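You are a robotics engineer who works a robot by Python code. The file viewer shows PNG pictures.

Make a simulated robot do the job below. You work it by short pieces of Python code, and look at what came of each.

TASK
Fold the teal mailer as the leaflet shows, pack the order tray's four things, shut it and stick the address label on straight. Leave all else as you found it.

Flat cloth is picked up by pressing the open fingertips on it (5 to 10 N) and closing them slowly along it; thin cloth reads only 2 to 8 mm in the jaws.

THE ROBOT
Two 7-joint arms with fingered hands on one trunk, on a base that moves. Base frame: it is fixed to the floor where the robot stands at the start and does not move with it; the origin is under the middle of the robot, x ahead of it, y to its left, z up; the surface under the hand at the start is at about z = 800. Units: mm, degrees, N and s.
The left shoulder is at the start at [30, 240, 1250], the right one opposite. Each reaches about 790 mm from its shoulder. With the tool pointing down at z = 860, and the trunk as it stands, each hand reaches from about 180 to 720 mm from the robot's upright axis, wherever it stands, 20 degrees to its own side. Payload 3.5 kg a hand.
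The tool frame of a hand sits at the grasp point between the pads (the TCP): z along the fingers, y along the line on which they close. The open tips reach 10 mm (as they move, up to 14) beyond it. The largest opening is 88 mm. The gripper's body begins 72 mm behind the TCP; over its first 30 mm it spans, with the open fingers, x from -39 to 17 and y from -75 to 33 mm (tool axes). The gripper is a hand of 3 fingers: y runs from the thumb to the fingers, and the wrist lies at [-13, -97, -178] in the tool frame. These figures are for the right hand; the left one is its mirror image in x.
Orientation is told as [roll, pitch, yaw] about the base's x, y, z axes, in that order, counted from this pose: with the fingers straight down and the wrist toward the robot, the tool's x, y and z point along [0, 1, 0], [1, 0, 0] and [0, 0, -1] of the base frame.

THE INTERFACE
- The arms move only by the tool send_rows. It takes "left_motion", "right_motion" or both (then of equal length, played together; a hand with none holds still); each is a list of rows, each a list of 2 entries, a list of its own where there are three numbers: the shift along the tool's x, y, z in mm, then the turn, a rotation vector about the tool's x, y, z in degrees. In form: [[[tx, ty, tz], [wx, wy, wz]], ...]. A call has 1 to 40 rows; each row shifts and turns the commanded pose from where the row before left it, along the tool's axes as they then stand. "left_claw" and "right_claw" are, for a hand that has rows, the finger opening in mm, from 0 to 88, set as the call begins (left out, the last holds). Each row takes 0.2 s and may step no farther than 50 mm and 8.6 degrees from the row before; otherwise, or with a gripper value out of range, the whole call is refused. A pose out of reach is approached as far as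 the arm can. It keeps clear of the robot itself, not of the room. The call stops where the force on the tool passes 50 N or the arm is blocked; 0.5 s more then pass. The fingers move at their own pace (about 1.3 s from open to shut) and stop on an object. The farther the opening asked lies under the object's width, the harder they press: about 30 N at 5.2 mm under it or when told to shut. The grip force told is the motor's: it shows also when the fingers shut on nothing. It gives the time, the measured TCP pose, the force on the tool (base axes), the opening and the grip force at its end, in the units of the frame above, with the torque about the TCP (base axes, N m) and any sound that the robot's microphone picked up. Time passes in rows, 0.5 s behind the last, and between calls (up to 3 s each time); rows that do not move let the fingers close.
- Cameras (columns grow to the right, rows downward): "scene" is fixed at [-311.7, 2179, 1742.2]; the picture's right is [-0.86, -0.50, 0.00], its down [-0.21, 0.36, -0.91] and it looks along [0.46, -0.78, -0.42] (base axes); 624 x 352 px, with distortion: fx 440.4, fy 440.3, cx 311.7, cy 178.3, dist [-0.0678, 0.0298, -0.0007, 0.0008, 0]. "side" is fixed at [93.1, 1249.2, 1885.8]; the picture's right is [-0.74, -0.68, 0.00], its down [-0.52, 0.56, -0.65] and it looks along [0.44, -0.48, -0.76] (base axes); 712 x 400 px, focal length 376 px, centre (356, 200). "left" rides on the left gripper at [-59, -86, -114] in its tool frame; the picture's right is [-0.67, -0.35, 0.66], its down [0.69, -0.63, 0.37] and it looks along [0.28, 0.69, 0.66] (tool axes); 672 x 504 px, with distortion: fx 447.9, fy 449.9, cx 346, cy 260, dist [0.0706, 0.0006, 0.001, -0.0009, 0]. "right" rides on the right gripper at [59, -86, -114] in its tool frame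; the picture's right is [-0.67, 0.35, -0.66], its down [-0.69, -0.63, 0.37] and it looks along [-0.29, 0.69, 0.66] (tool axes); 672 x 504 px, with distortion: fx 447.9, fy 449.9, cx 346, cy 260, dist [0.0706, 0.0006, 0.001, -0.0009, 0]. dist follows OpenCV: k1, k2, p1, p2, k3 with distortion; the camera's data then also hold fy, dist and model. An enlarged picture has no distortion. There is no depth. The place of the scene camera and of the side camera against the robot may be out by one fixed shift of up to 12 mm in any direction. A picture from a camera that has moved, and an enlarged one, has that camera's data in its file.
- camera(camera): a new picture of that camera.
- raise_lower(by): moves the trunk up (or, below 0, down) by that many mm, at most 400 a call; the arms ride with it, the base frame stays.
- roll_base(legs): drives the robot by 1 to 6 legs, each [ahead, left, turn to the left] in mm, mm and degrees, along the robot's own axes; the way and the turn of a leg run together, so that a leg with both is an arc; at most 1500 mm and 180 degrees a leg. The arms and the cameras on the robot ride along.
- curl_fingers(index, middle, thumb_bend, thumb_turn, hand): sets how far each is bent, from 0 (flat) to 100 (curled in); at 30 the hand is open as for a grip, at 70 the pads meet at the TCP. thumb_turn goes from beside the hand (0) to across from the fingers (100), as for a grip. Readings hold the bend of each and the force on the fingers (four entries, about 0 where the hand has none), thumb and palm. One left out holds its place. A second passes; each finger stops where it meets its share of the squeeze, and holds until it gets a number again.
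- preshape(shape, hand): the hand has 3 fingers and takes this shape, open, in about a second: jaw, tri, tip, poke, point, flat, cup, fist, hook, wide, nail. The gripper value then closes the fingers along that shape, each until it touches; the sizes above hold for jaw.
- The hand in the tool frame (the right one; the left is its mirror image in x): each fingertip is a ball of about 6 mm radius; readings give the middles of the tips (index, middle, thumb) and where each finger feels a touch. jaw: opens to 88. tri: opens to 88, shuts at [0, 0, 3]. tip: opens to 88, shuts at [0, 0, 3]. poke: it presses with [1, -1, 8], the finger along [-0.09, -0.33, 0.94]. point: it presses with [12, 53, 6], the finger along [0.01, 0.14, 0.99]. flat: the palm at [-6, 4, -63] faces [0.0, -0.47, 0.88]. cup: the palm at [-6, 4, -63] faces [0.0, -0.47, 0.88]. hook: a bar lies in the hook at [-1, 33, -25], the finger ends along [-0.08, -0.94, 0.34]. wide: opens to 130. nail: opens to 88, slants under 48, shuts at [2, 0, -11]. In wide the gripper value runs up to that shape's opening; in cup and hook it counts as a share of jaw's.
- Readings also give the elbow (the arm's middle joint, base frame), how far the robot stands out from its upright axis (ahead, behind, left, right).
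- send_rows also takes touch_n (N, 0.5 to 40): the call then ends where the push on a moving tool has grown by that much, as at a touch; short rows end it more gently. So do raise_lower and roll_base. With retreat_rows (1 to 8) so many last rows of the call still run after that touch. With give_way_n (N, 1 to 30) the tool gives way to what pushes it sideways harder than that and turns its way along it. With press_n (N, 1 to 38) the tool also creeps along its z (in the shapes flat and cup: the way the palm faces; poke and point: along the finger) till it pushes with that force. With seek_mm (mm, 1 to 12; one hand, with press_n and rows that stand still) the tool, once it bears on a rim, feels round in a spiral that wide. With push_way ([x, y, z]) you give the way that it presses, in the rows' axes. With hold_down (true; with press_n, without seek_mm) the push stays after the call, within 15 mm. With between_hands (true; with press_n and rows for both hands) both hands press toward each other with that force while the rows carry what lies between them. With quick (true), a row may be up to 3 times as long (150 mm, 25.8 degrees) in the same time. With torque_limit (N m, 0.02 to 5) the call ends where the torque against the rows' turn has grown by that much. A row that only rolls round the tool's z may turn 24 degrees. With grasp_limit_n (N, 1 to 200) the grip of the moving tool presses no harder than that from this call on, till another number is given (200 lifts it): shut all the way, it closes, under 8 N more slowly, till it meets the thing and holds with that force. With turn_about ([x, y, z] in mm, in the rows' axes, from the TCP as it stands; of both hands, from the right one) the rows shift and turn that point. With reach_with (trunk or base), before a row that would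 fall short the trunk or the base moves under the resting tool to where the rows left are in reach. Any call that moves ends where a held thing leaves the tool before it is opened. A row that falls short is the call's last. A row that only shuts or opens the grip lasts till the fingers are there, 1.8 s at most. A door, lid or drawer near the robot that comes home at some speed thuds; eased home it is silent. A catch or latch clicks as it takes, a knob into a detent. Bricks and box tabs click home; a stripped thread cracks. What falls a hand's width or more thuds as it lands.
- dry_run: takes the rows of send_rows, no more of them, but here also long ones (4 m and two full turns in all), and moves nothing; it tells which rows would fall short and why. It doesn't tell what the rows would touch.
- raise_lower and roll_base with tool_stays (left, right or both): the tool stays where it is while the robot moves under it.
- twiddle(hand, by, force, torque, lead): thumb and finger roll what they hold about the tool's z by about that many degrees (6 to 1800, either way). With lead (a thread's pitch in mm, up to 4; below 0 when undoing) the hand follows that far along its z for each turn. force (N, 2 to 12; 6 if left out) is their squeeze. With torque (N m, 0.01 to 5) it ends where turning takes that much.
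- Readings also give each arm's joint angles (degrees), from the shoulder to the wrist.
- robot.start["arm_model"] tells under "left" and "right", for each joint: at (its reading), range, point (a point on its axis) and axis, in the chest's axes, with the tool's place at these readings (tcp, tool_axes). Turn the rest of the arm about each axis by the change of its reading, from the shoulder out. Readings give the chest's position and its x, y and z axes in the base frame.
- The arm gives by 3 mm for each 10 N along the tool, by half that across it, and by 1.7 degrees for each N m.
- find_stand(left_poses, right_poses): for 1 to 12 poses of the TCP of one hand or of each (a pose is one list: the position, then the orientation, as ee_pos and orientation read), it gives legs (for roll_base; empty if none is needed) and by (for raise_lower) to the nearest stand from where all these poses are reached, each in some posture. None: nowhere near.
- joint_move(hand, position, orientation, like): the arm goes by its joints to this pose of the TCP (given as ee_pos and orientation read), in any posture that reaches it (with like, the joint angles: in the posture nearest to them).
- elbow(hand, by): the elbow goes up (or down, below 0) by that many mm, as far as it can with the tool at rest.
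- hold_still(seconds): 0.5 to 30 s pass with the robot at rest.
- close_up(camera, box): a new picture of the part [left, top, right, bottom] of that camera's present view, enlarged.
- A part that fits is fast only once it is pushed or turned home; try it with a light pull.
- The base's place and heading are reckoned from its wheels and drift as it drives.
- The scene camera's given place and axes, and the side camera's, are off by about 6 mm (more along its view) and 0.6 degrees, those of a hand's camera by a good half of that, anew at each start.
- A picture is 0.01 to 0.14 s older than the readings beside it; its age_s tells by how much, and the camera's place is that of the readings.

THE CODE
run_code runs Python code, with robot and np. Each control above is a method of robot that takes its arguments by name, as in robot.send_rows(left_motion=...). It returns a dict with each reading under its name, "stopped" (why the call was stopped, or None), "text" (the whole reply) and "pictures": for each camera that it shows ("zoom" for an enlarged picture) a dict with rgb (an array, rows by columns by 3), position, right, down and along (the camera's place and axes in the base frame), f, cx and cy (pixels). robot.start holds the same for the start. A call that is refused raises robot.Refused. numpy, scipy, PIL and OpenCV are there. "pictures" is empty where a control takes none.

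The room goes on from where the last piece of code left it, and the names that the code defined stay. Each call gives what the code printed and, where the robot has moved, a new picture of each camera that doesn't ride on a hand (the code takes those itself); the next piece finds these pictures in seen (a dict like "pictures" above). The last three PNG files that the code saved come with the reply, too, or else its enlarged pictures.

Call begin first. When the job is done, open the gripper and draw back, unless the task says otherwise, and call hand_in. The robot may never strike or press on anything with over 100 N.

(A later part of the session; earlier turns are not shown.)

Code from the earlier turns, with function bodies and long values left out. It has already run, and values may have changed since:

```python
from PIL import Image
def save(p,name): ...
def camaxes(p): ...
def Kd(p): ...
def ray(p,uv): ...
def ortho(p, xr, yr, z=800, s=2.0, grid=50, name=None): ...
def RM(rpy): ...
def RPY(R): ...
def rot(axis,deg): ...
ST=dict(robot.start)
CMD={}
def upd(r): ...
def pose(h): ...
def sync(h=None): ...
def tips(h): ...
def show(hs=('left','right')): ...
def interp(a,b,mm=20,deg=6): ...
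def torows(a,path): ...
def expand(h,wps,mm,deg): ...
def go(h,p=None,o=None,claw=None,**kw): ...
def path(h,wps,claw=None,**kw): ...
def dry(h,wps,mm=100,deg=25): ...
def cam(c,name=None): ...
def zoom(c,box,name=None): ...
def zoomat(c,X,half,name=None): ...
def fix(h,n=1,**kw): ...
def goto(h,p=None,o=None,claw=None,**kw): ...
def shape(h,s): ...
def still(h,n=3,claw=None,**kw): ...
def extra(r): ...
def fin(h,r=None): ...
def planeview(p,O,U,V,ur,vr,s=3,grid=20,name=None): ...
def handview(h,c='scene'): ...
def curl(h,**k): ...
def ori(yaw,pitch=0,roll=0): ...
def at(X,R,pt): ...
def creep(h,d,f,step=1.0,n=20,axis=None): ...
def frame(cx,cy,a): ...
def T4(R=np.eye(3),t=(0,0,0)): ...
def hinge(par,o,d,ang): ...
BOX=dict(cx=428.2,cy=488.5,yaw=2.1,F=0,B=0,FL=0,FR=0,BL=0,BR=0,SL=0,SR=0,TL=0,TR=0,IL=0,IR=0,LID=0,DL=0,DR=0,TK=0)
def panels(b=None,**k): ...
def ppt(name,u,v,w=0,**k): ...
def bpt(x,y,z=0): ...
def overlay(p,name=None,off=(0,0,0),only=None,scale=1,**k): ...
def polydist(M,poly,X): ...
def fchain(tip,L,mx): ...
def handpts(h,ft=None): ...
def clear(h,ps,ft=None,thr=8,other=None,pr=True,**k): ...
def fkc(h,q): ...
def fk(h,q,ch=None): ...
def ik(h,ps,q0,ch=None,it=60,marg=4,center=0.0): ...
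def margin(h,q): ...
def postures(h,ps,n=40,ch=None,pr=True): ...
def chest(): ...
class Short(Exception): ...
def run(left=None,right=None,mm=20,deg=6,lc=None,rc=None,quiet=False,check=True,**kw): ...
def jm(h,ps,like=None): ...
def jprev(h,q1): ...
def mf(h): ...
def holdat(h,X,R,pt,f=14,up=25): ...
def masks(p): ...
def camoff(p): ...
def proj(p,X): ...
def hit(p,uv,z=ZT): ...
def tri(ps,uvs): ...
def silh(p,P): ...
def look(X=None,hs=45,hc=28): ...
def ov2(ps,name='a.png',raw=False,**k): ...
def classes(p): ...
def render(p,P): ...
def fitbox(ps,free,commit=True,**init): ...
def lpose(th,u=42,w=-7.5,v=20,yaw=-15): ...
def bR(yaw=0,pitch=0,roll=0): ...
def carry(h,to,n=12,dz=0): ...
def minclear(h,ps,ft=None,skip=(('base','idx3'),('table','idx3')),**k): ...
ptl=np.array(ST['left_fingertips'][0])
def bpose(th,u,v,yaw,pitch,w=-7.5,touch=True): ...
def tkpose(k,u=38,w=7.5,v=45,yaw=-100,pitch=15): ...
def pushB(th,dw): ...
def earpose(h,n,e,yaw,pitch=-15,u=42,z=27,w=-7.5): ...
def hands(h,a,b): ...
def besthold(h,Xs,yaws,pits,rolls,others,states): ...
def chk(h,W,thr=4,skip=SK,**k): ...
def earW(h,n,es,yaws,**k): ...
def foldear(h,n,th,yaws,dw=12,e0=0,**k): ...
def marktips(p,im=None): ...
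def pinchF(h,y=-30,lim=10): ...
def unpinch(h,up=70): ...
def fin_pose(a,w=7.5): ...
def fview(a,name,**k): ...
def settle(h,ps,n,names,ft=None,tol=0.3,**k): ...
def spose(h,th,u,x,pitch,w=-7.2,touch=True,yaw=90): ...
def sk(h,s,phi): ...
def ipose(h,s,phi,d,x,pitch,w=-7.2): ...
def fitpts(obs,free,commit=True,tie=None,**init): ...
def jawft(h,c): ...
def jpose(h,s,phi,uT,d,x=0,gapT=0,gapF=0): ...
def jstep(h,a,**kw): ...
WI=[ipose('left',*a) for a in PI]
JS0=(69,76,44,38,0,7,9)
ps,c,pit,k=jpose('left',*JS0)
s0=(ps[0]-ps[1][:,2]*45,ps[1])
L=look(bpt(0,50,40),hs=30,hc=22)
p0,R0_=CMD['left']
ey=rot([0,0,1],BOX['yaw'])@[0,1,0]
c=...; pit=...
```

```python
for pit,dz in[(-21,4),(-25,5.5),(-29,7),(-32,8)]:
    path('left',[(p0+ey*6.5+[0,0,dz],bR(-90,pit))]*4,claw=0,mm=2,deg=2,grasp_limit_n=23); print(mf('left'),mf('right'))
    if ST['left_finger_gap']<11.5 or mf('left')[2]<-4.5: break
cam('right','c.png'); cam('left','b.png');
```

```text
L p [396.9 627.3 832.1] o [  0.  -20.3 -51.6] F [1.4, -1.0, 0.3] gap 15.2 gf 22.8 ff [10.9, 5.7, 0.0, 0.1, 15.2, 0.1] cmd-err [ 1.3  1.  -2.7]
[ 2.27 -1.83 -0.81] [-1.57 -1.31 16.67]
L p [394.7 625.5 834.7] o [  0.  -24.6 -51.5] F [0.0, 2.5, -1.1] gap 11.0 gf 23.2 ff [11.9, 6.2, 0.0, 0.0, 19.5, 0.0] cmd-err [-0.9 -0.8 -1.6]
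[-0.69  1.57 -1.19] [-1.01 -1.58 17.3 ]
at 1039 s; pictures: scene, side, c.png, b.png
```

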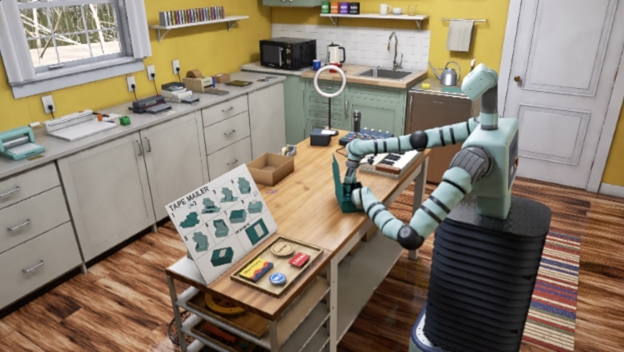

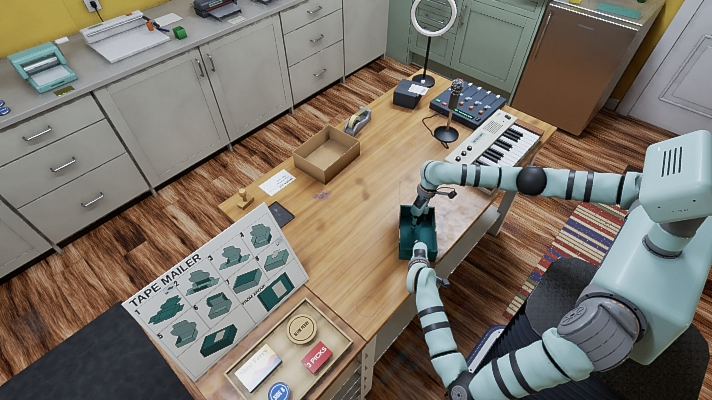

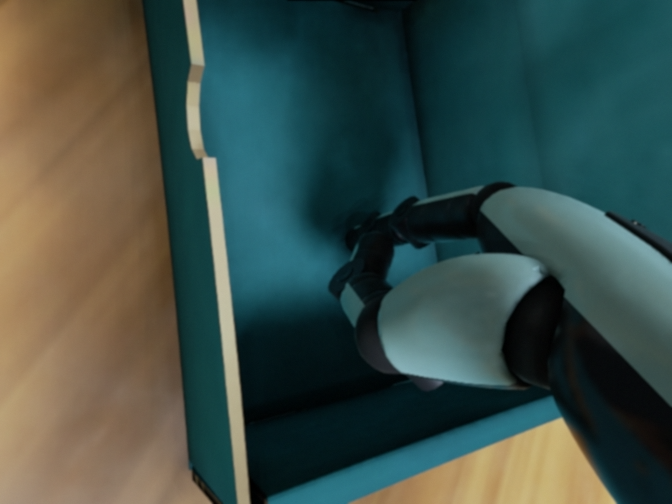

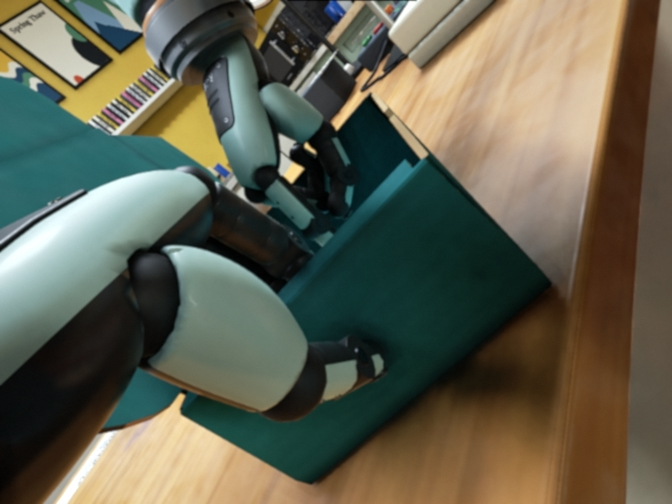

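```python
for pit,dz in[(-25,7),(-19,6),(-13,4.5),(-7,3),(-4,0.5)]:
    path('left',[(p0+ey*7+[0,0,dz],bR(-90,pit))]*3,claw=0,mm=2,deg=2,grasp_limit_n=23); print(mf('left'),mf('right'))
r=still('left',n=5,claw=12); r=still('left',n=5,claw=26)
sync('left'); go('left',CMD['left'][0]+[0,0,70],quiet=True); go('left',CMD['left'][0]+ey*80,quiet=True)
BOX.update(SL=90,TL=90,IL=90)
go('right',CMD['right'][0]+[0,0,20],quiet=True,mm=5); go('right',CMD['right'][0]+[-5,-5,60],quiet=True)
L=look(bpt(0,0,60),hs=50,hc=34); fitbox(L,['cx','cy','yaw','B','LID']); ov2(L,'a.png',raw=True)
def bright(p,name,g=1.8): Image.fromarray(np.clip(np.asarray(p['rgb']).astype(float)*g,0,255).astype(np.uint8)).save(name)
bright(cam('right'),'b.png'); bright(cam('left'),'c.png')
```

```text
L p [395.  627.5 836.7] o [  0.  -24.5 -51.6] F [2.5, -0.5, -3.1] gap 10.8 gf 23.4 ff [13.3, 6.7, 0.0, 0.0, 17.6, 0.1] cmd-err [-0.3  0.8 -1.1]
[ 0.92 -0.46 -1.44] [-0.57 -0.94 16.09]
L p [394.1 627.5 835.3] o [  0.2 -18.7 -51.9] F [-0.6, 0.3, -1.1] gap 8.6 gf 23.5 ff [10.6, 7.3, 0.0, 0.1, 18.2, 0.1] cmd-err [-1.2  0.8 -1.5]
[ 1.21 -0.27 -2.7 ] [-1.48 -2.54 19.77]
L p [394.8 627.7 835.3] o [  0.  -12.7 -51.9] F [1.2, -1.2, -0.7] gap 7.5 gf 23.0 ff [11.5, 7.4, 0.0, 0.0, 17.4, 0.1] cmd-err [-0.5  1.   0. ]
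[ 2.42 -0.68 -1.22] [-2.39 -0.24 16.71]
L p [395.9 628.2 834.9] o [  0.   -6.9 -51.8] F [0.9, -1.6, -0.4] gap 7.4 gf 22.8 ff [13.7, 6.8, 0.0, 0.0, 18.7, 0.1] cmd-err [0.6 1.5 1.1]
[ 2.06 -0.97 -0.08] [-2.5   0.3  16.19]
L p [393.8 627.  833.6] o [  0.3  -3.9 -52.1] F [-1.6, 1.5, 3.6] gap 7.6 gf 22.3 ff [11.0, 7.3, 0.0, 0.1, 20.4, 0.0] cmd-err [-1.5  0.3  2.3]
[-0.86 -0.38  0.74] [-1.67  1.12 15.04]
  >> heard: click, click
L p [394.7 626.8 832.7] o [  0.3  -3.8 -51.8] F [-0.4, 0.9, -0.1] gap 13.4 gf 0.0 ff [0.3, 0.1, 0.0, 0.0, 1.1, 0.0] cmd-err [-0.6  0.1  1.4]
L p [394.7 626.6 832.8] o [  0.3  -3.8 -51.8] F [0.0, -0.2, -0.4] gap 23.3 gf 0.1 ff [0.0, 0.0, 0.1, 0.0, 0.0, 0.1] cmd-err [-0.6 -0.1  1.5]
{'cx': 451.8, 'cy': 556.6, 'yaw': 37.9, 'B': 84.9, 'LID': 0.3} cost -32.9 best -45.0
at 1057 s; pictures: scene, side, a.png, b.png, c.png
```

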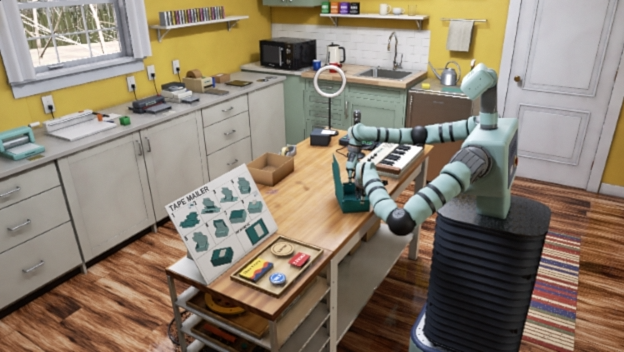

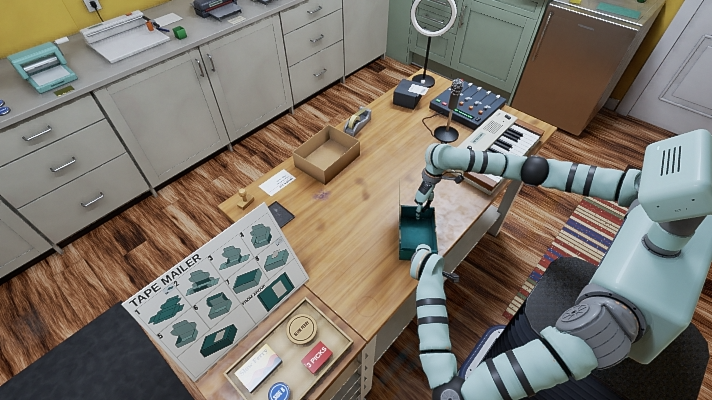

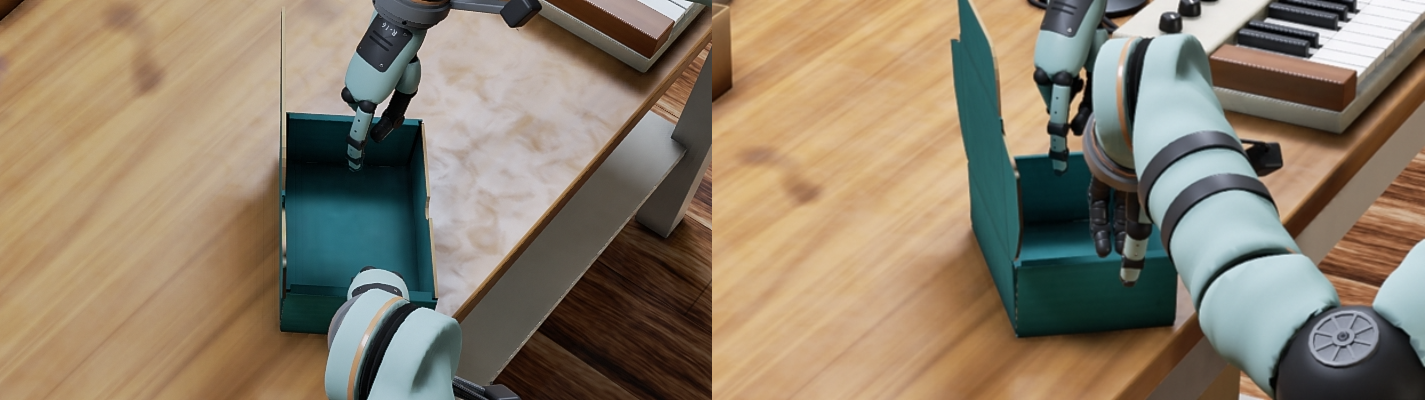

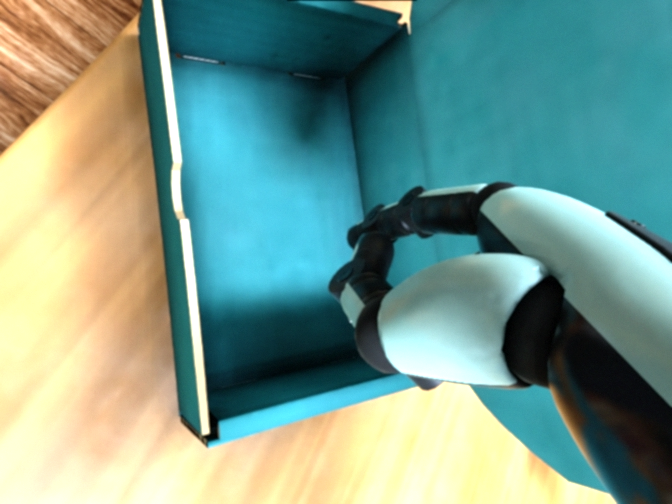

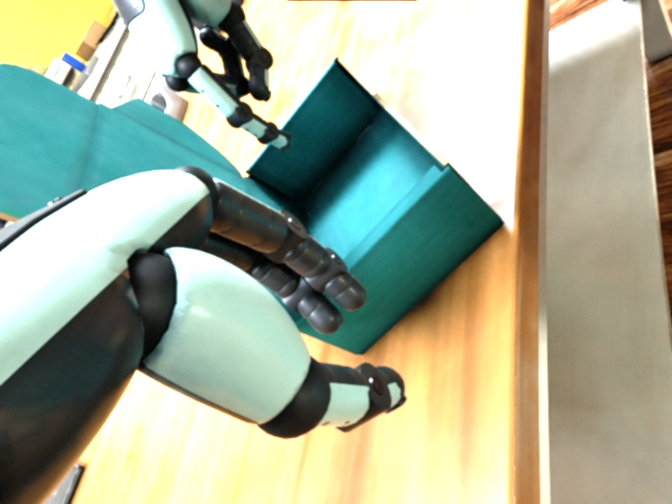

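```python
def bright(p,name=None,g=1.8):
    im=np.clip(np.asarray(p['rgb']).astype(float)*g,0,255).astype(np.uint8)
    if name: Image.fromarray(im).save(name)
    return im
bright(zoom('right',[160,0,360,150]),'a.png',2.2)
go('right',CMD['right'][0]+[-40,-90,20],quiet=True)
Image.fromarray(bright(zoomat('side',bpt(0,-85,20),17),g=2.6)).resize((1424,800),Image.BICUBIC).save('b.png')
Image.fromarray(bright(zoomat('scene',bpt(0,-85,25),14),g=2.6)).resize((1248,700),Image.BICUBIC).save('c.png')
```

```text
at 1058 s; pictures: scene, side, a.png, b.png, c.png
```

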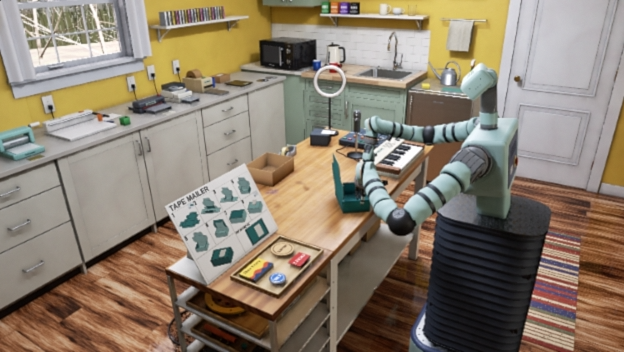

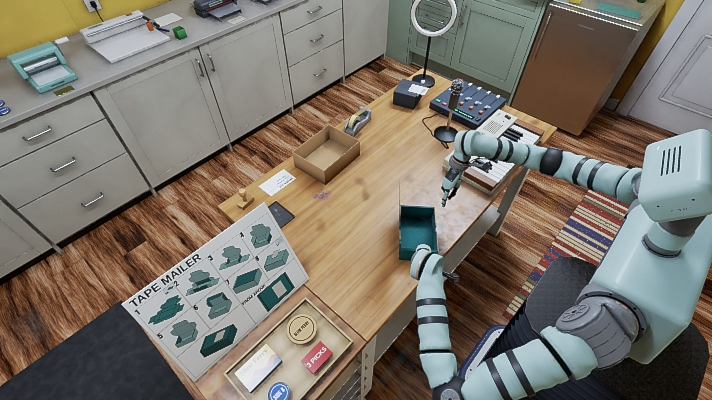

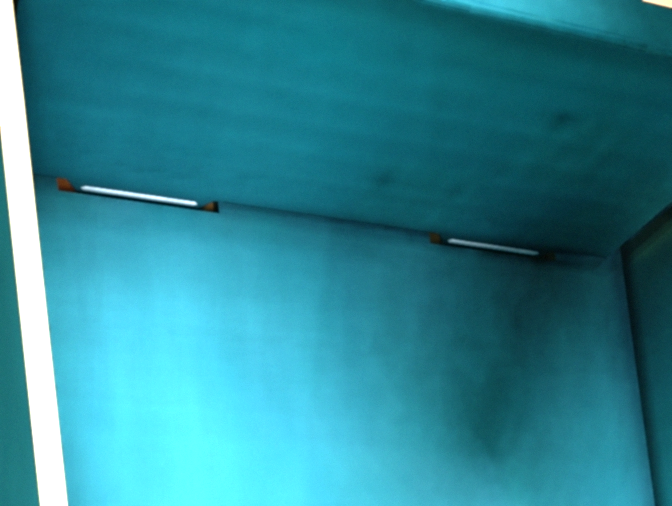

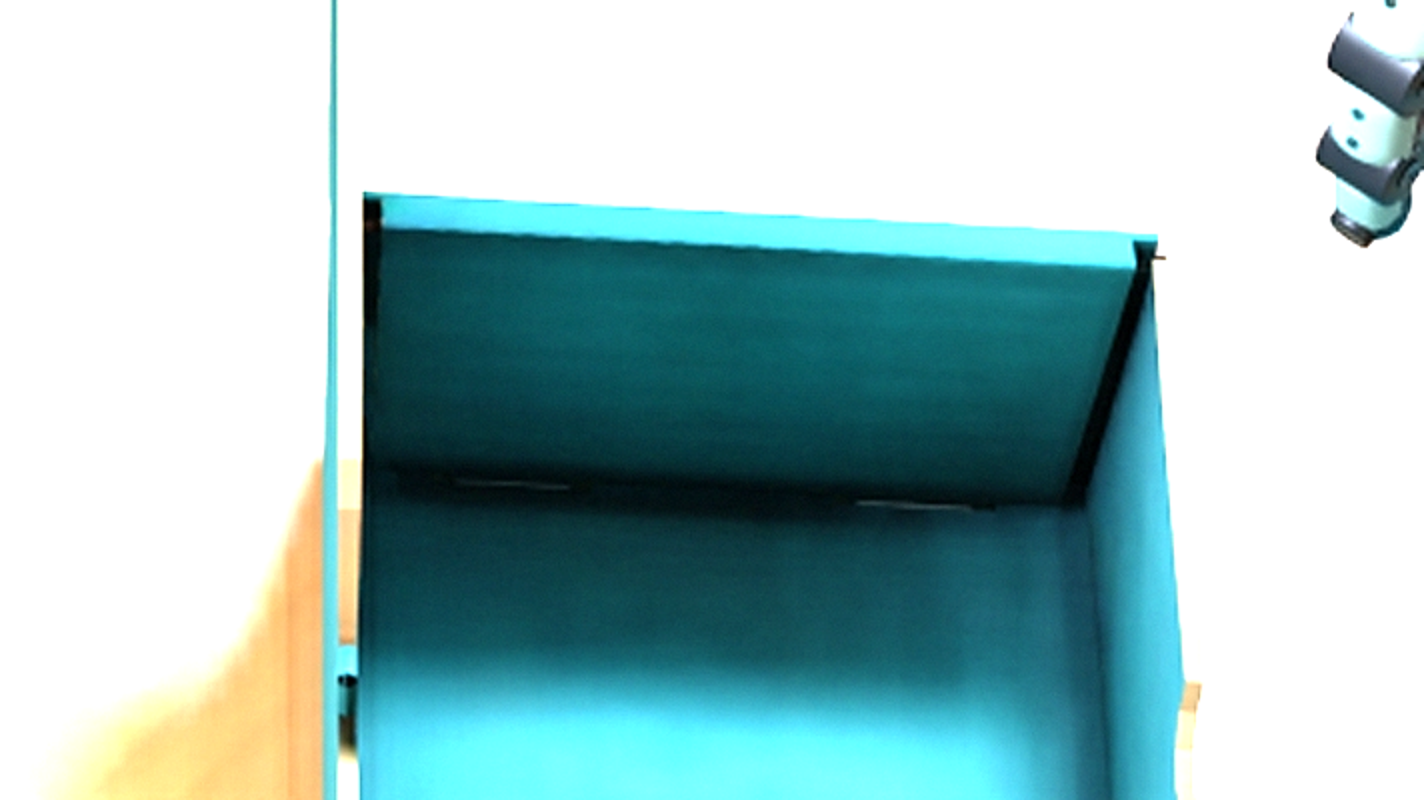

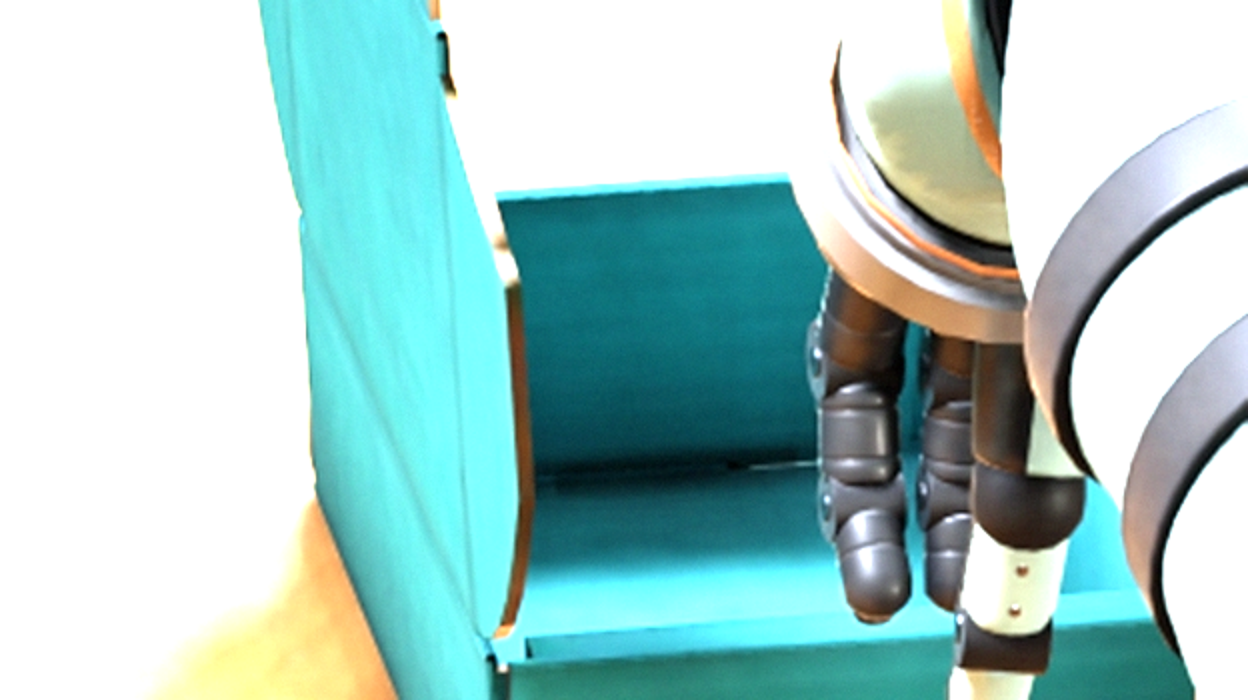

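```python
go('left',[330,800,900],ori(-40,-5),quiet=True)
pinchF('right',y=-25,lim=14)
W=carry('right',(445,520,-14)); path('right',W,mm=6,deg=3); unpinch('right',50)
go('right',[360,340,900],ori(40,0),quiet=True)
BOX.update(cx=445,cy=520,yaw=-10)
L=look(bpt(0,0,70),hs=55,hc=36); fitbox(L,['cx','cy','yaw','B']); ov2(L,'a.png')
shape('left','point')
ps=at(bpt(2,26,88),bR(-42,20),ptl); chk('left',[(ps[0]+[-30,60,10],ps[1]),ps]); path('left',[(ps[0]+[-30,60,10],ps[1]),ps],quiet=True)
bright(cam('left'),'b.png')
bright(zoom('left',[330,0,530,150]),'c.png',2.0);
```

```text
R p [419.3 499.2 887.7] o [ 0.  -0.2 37.9] F [0.5, 0.2, 0.8] gap 28.3 gf 0.1 ff [0.0, 0.0, 0.0, 0.0, 0.0, 0.0] cmd-err [ 0.1 -0.3 -1.3]
R p [418.3 500.3 843.8] o [ 0.5  0.4 37.9] F [0.8, -0.1, -0.3] gap 29.5 gf 0.2 ff [0.0, 0.0, 0.1, 0.0, 0.0, 0.0] cmd-err [-0.9  0.8 -0.2]
R p [418.2 500.4 843.9] o [ 0.5  0.4 37.9] F [-0.5, 1.3, 0.7] gap 0.2 gf 13.9 ff [8.1, 5.5, 0.0, 0.0, 13.6, 0.0] cmd-err [-1.   0.9 -0.1]
['right_mean force: [-0.03, -0.02, 0.11]', 'right_torque: [0.01, -0.02, 0.04]', 'right_bend: [70.0, 70.0, 70.0, 100.0]', 'right_fingertips: [[6.9, 2.5, 3.3], [-9.5, 4.8, 3.4], [-0.2, -7.3, 2.8]]', 'right_touch: [[6.2, -1.0, 2.9], [-10.4, 2.2, 3.1], [1.2, -3.2, 2.2]]']
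R p [379.3 510.5 844. ] o [  0.1   0.3 -14. ] F [0.6, -0.3, -0.1] gap 0.2 gf 14.3 ff [10.1, 5.0, 0.1, 0.0, 15.3, 0.0] cmd-err [-0.7  0.1  0. ]
{'cx': 440.4, 'cy': 532.5, 'yaw': -2.9, 'B': 86.3} cost -36.2 best -66.8
min clearance ('TL', 'idx3', 33.2)
at 1086 s; pictures: scene, side, a.png, b.png, c.png
```

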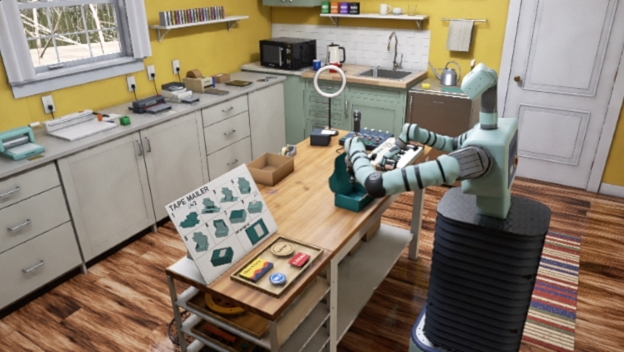

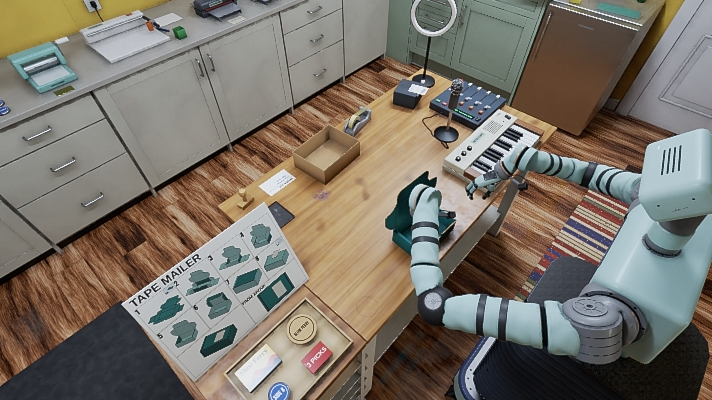

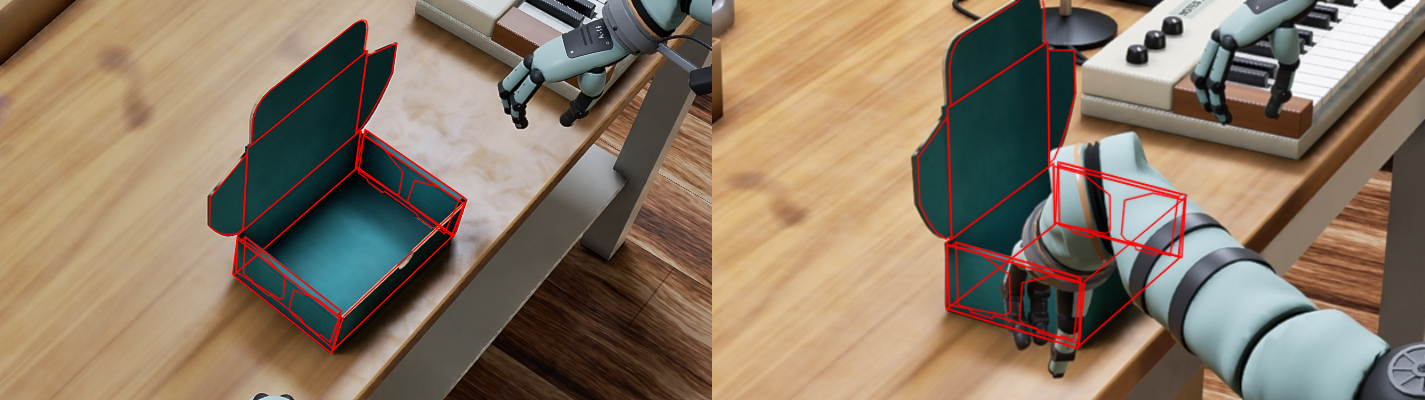

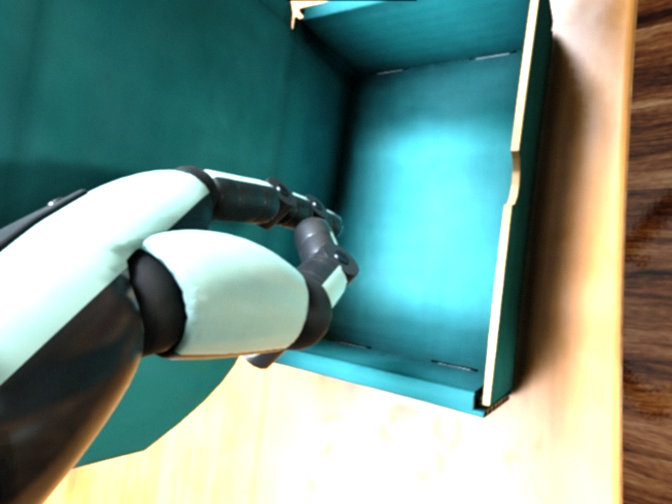

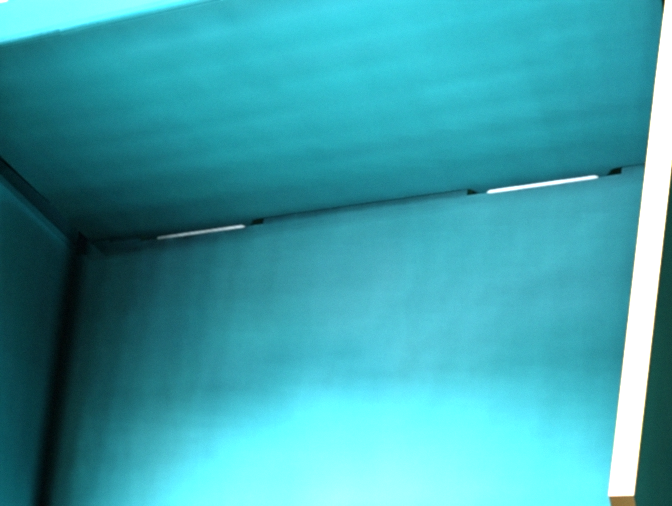

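```python
holdat('left',bpt(8,22,8),bR(-42,20),ptl,f=12)
L=look(bpt(0,0,70),hs=55,hc=36); fitbox(L,['cx','cy','yaw'])
g=bpt(0,-90.7,24); Rg=bR(90,-4)
W=[(g+rot([0,0,1],BOX['yaw'])@[0,-50,75],Rg),(g+[0,0,70],Rg),(g,Rg)]
chk('right',W); clear('right',W[-1],other=pose('left'))
path('right',W[:2],quiet=True); fix('right'); goto('right',*W[2]); print(ST['right_elbow'])
r=still('right',n=5,claw=0,grasp_limit_n=18); fin('right')
bright(cam('left'),'b.png');
```

```text
hold left [-1.01  0.47 11.07] [10.9, 0.1, 0.0, 0.0, 0.1, 0.0] [450.5 556.2 807.6]
{'cx': 440.4, 'cy': 532.1, 'yaw': -3.1} cost -24.8 best -48.4
min clearance ('IR', 'idx3', 10.9)
[]
R p [436.2 441.  824.4] o [ 0.1 -3.4 86.8] F [0.4, -0.2, 0.8] gap 29.1 gf 0.2 ff [0.0, 0.0, 0.0, 0.0, 0.1, 0.0] cmd-err [ 0.7 -0.5 -0.6]
[184.3, 197.8, 978.8]
R p [435.9 441.2 824. ] o [ 0.2 -3.3 86.9] F [-0.9, 1.1, 0.7] gap 4.7 gf 17.9 ff [11.1, 6.4, 0.1, 0.1, 16.5, 0.0] cmd-err [ 0.4 -0.3 -1. ]
['right_mean force: [0.32, 0.49, -0.16]', 'right_torque: [0.01, 0.02, 0.0]', 'right_bend: [68.0, 67.0, 68.0, 100.0]', 'right_fingertips: [[3.8, 7.9, 2.9], [-10.3, 9.9, 3.1], [0.2, -7.6, 1.8]]', 'right_touch: [[4.5, 4.4, 2.8], [-10.1, 4.7, 3.1], [0.7, -3.7, 2.1]]']
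at 1101 s; pictures: scene, side, b.png
```

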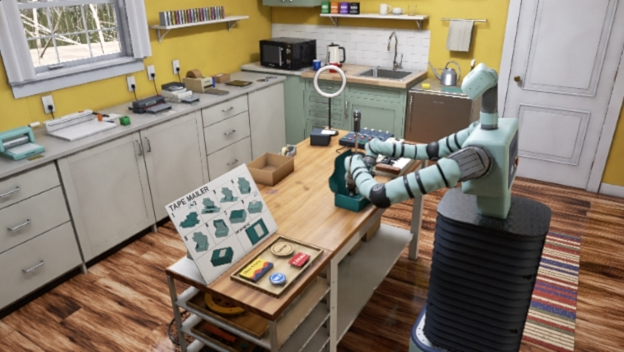

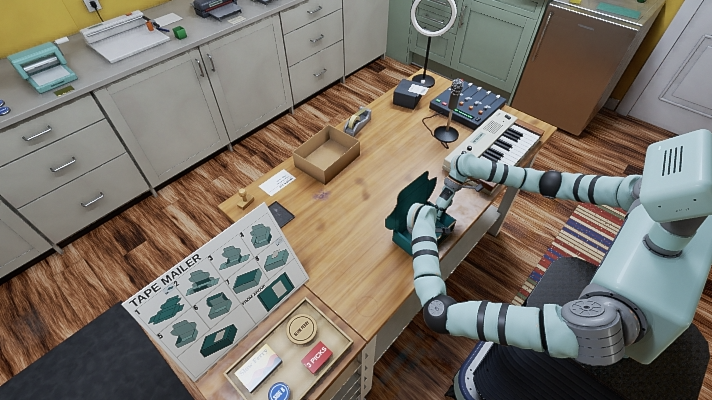

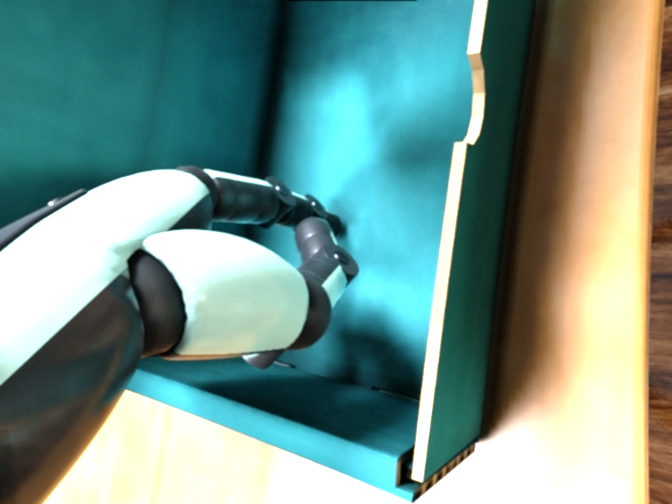

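```python
p,R=CMD['right']
for pit,dz in[(2,-1),(8,-2),(13,-3)]:
    path('right',[(p+[0,0,dz],bR(90,pit))]*3,claw=0,mm=2,deg=2,grasp_limit_n=18); print(mf('right'))
for c in(4,7.5,11,15,26): r=still('right',n=4,claw=c)
```

```text
>> heard: click, click
R p [436.8 441.2 824.2] o [-0.2  2.1 87. ] F [0.0, 1.5, -1.2] gap 4.0 gf 18.0 ff [11.5, 6.8, 0.0, 0.0, 16.4, 0.0] cmd-err [ 1.3 -0.3  0.2]
[-0.96  2.09  0.1 ]
R p [436.5 441.6 824.1] o [ 0.1  8.2 87.2] F [1.5, 2.6, 0.0] gap 4.0 gf 18.0 ff [12.4, 7.2, 0.1, 0.0, 16.6, 0.0] cmd-err [1.  0.1 1.1]
[ 0.61  2.67 -0.3 ]
R p [435.9 442.7 824.5] o [ 0.1 13.1 87. ] F [0.2, 3.1, 2.1] gap 4.3 gf 18.3 ff [13.8, 7.6, 0.1, 0.0, 18.0, 0.1] cmd-err [0.4 1.2 2.5]
[0.08 4.07 2.06]
  >> heard: click, click
R p [435.9 442.5 824.2] o [ 0.1 13.5 87. ] F [-0.7, 5.0, 1.4] gap 5.3 gf 0.0 ff [3.3, 2.6, 0.0, 0.0, 2.3, 0.1] cmd-err [0.4 1.  2.2]
R p [436.8 441.5 822.6] o [ 0.1 13.5 87. ] F [-0.5, 1.9, -0.6] gap 9.9 gf 17.8 ff [7.9, 4.5, 0.0, 0.1, 10.7, 0.0] cmd-err [ 1.3 -0.   0.6]
R p [436.7 441.3 822.8] o [ 0.2 13.5 87. ] F [-0.2, 2.0, -0.2] gap 11.8 gf 0.1 ff [1.5, 1.3, 0.0, 0.0, 1.3, 0.0] cmd-err [ 1.2 -0.2  0.8]
R p [436.2 440.3 822.6] o [ 0.2 13.5 87. ] F [-0.1, -0.2, 0.9] gap 12.1 gf 0.0 ff [0.0, 0.1, 0.0, 0.0, 0.1, 0.0] cmd-err [ 0.7 -1.2  0.6]
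R p [436.2 440.4 822.5] o [ 0.2 13.5 87. ] F [-0.1, 1.0, -0.5] gap 23.9 gf 0.1 ff [0.0, 0.1, 0.1, 0.0, 0.0, 0.0] cmd-err [ 0.7 -1.1  0.5]
at 1111 s; pictures: scene, side
```

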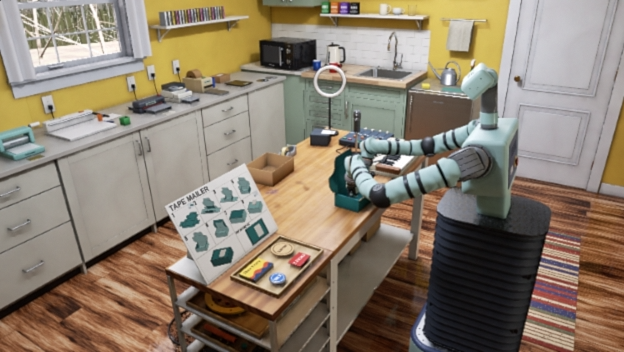

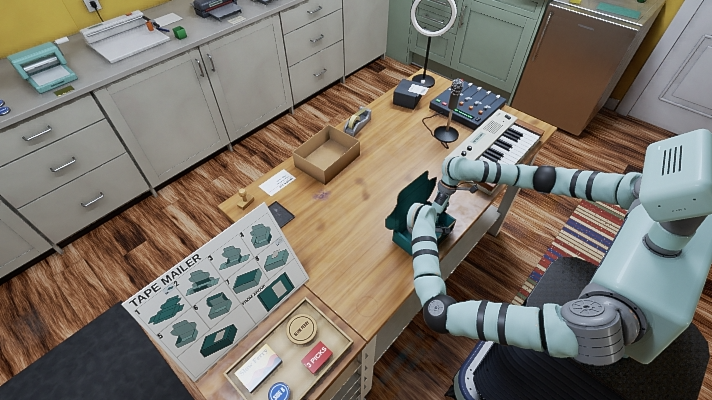

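```python
sync('right'); go('right',CMD['right'][0]+[0,0,70],bR(90,0),quiet=True); go('right',[380,330,900],ori(60,0),quiet=True)
go('left',CMD['left'][0]+[0,0,20],quiet=True,mm=5); goto('left',*at(bpt(2,26,88),bR(-42,20),ptl))
bright(cam('left'),'b.png')
bright(zoom('left',[330,0,530,150]),'c.png',2.0);
L=look(bpt(0,0,70),hs=55,hc=36); fitbox(L,['cx','cy','yaw']); ov2(L,'a.png')
```

```text
L p [417.2 602.7 907.5] o [  0.   19.6 -45.1] F [0.4, -0.1, 0.5] gap 80.8 gf 0.0 ff [0.0, 0.0, 0.0, 0.0, 0.0, 0.1] cmd-err [-0.3  0.3 -0.4]
{'cx': 440.5, 'cy': 531.7, 'yaw': -3.1} cost -26.7 best -48.6
at 1118 s; pictures: scene, side, b.png, c.png, a.png
```

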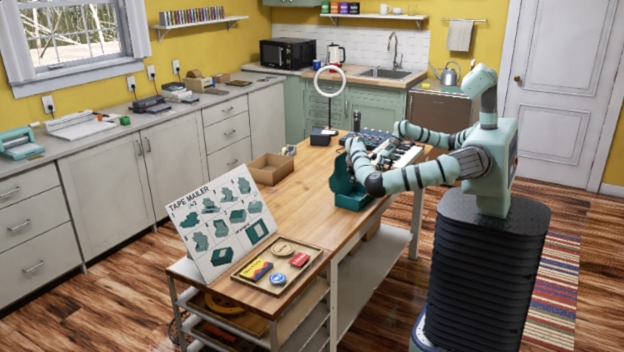

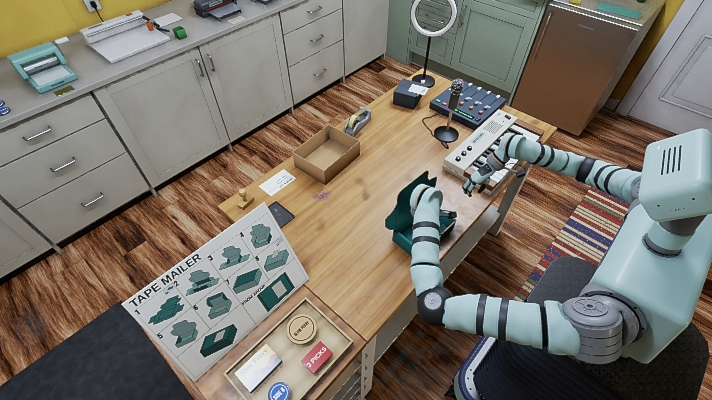

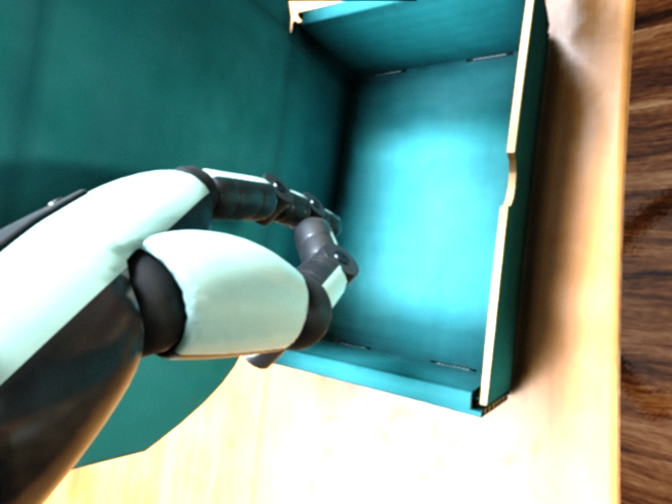

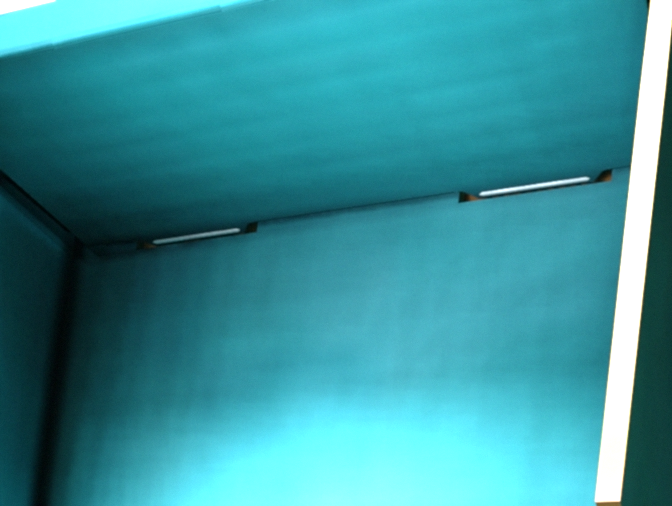

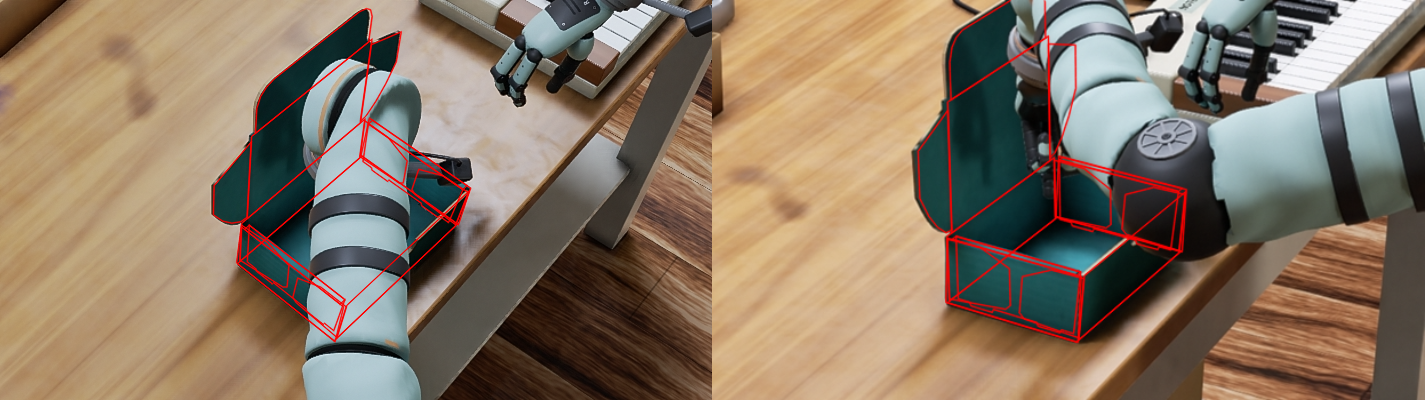

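```python
path('left',[(CMD['left'][0]+[-30,70,10],None),(np.array([340,760,900.]),ori(-30,0))],quiet=True)
zt=zoomat('side',[470,1120,810],52); zt2=zoomat('scene',[470,1120,810],32)
ortho(zt,(330,620),(930,1330),z=812,s=2.5,grid=20,name='a.png'); ortho(zt2,(330,620),(930,1330),z=812,s=2.5,grid=20,name='b.png')
ov2([zt,zt2],'c.png',raw=True)
```

```text
at 1121 s; pictures: scene, side, a.png, b.png, c.png
```

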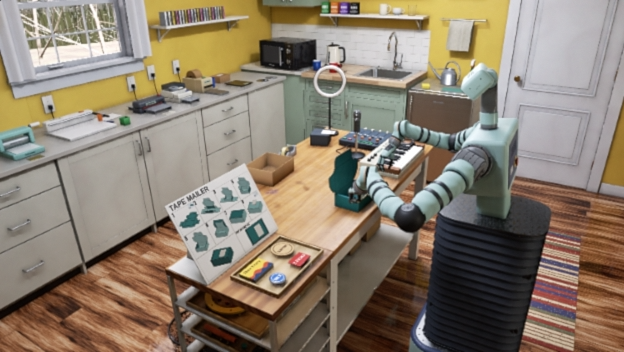

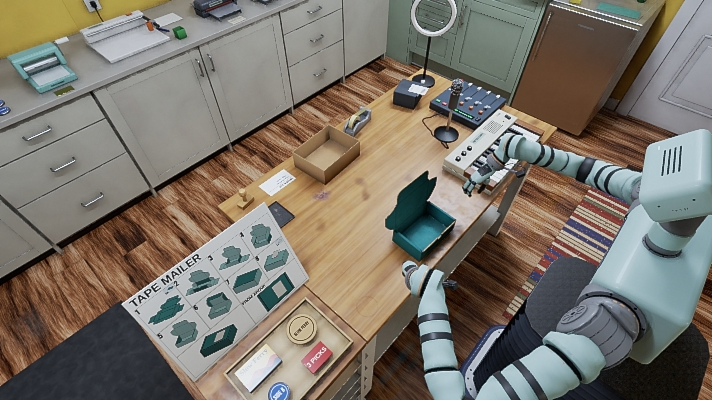

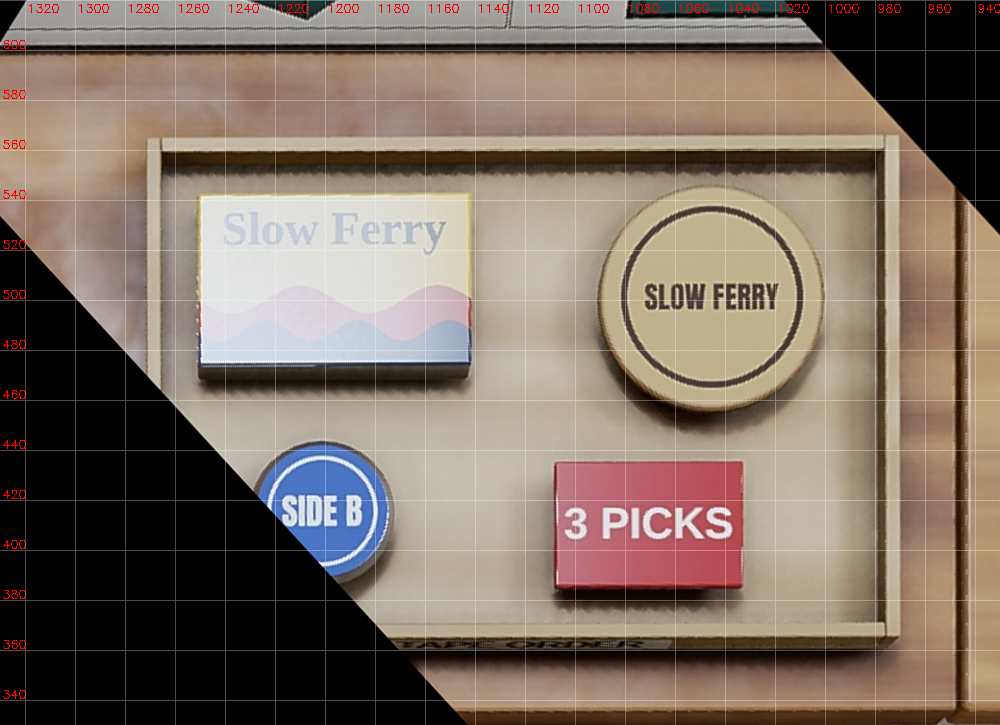

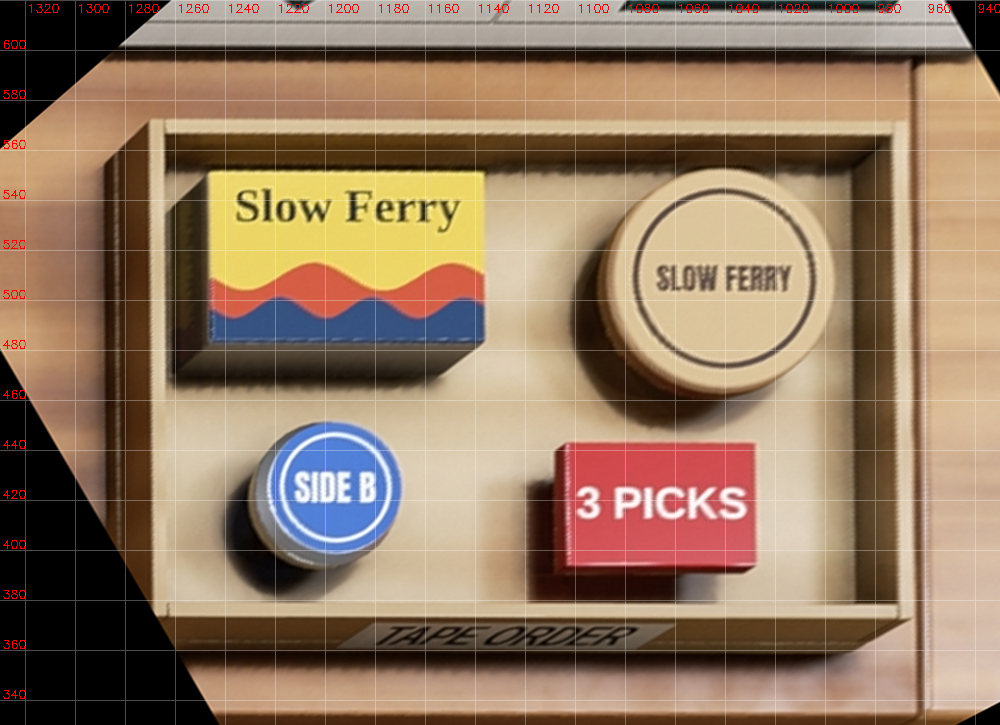

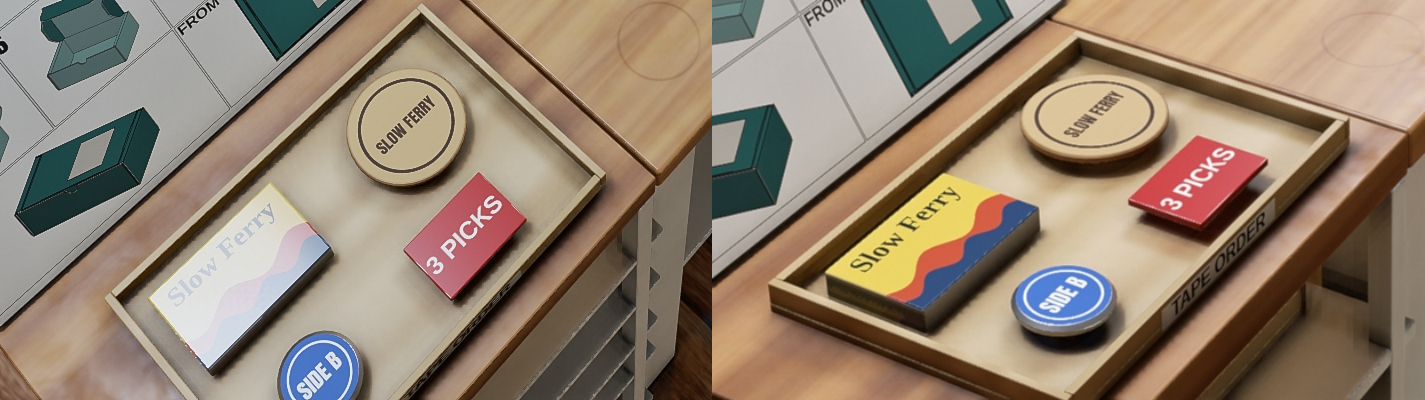

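```python
X,e=tri([zt,zt2],[proj(zt,[501,1045,812])[0],proj(zt2,[508.5,1040.5,812])[0]]); print('coaster',X,e)
X,e=tri([zt,zt2],[proj(zt,[410.5,1070.5,812])[0],proj(zt2,[418,1065.5,812])[0]]); print('picks',X,e)
X,e=tri([zt,zt2],[proj(zt,[415.5,1201,812])[0],proj(zt2,[425,1196,812])[0]]); print('badge',X,e)
X,e=tri([zt,zt2],[proj(zt,[508.5,1196,812])[0],proj(zt2,[517.5,1191.5,812])[0]]); print('cass',X,e)
X,e=tri([zt,zt2],[proj(zt,[565.5,971,812])[0],proj(zt2,[571.5,967,812])[0]]); print('tray corner',X,e)
go('left',[330,880,920],ori(-20,0),quiet=True)
pinchF('right',y=-25,lim=14)
W=carry('right',(450,640,-2)); path('right',W,mm=8,deg=3); unpinch('right',50)
go('right',[350,470,900],ori(30,0),quiet=True)
BOX.update(cx=450,cy=640,yaw=-2)
L=look(bpt(0,0,70),hs=55,hc=36); fitbox(L,['cx','cy','yaw','B']); ov2(L,'a.png')
```

```text
coaster [ 501.29962683 1046.88009285  817.36987109] [2.4, 2.4]
picks [ 410.96553287 1072.38665626  818.0554888 ] [2.3, 2.3]
badge [ 416.55861334 1202.55852938  818.61230943] [3.2, 3.2]
cass [ 509.1696102  1197.45078938  817.78650911] [3.0, 3.0]
tray corner [565.34300354 972.7669013  816.46782696] [1.8, 1.8]
R p [377.7 511.  889. ] o [ 0.1  0.1 -3. ] F [-0.3, 0.2, -0.9] gap 28.9 gf 0.0 ff [0.1, 0.1, 0.0, 0.0, 0.0, 0.1] cmd-err [-0.8  1.   0. ]
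R p [378.4 511.7 844.1] o [-0.3 -0.2 -3.5] F [-0.3, 0.5, -0.2] gap 28.8 gf 0.1 ff [0.0, 0.0, 0.0, 0.0, 0.1, 0.0] cmd-err [-0.1  1.7  0.1]
R p [378.4 512.  844.2] o [-0.3 -0.2 -3.5] F [0.2, 0.1, -0.5] gap 0.0 gf 14.1 ff [9.7, 4.8, 0.1, 0.0, 14.5, 0.1] cmd-err [-0.1  2.   0.2]
['right_mean force: [0.2, -0.13, 0.02]', 'right_torque: [0.0, -0.03, 0.03]', 'right_bend: [70.0, 71.0, 70.0, 100.0]', 'right_fingertips: [[3.6, 1.9, 4.3], [-9.8, 4.7, 2.8], [-0.2, -7.3, 1.6]]', 'right_touch: [[4.2, -0.6, 4.1], [-10.2, -0.3, 2.9], [0.5, -3.5, 2.2]]']
R p [389.3 618.6 843. ] o [-0.3 -0.1 -2.4] F [-0.3, -1.0, 0.2] gap 0.0 gf 13.8 ff [11.1, 3.2, 0.0, 0.0, 14.2, 0.0] cmd-err [ 0.9  1.5 -1. ]
{'cx': 446.1, 'cy': 644.6, 'yaw': 1.5, 'B': 85.8} cost -54.3 best -78.0
at 1143 s; pictures: scene, side, a.png
```

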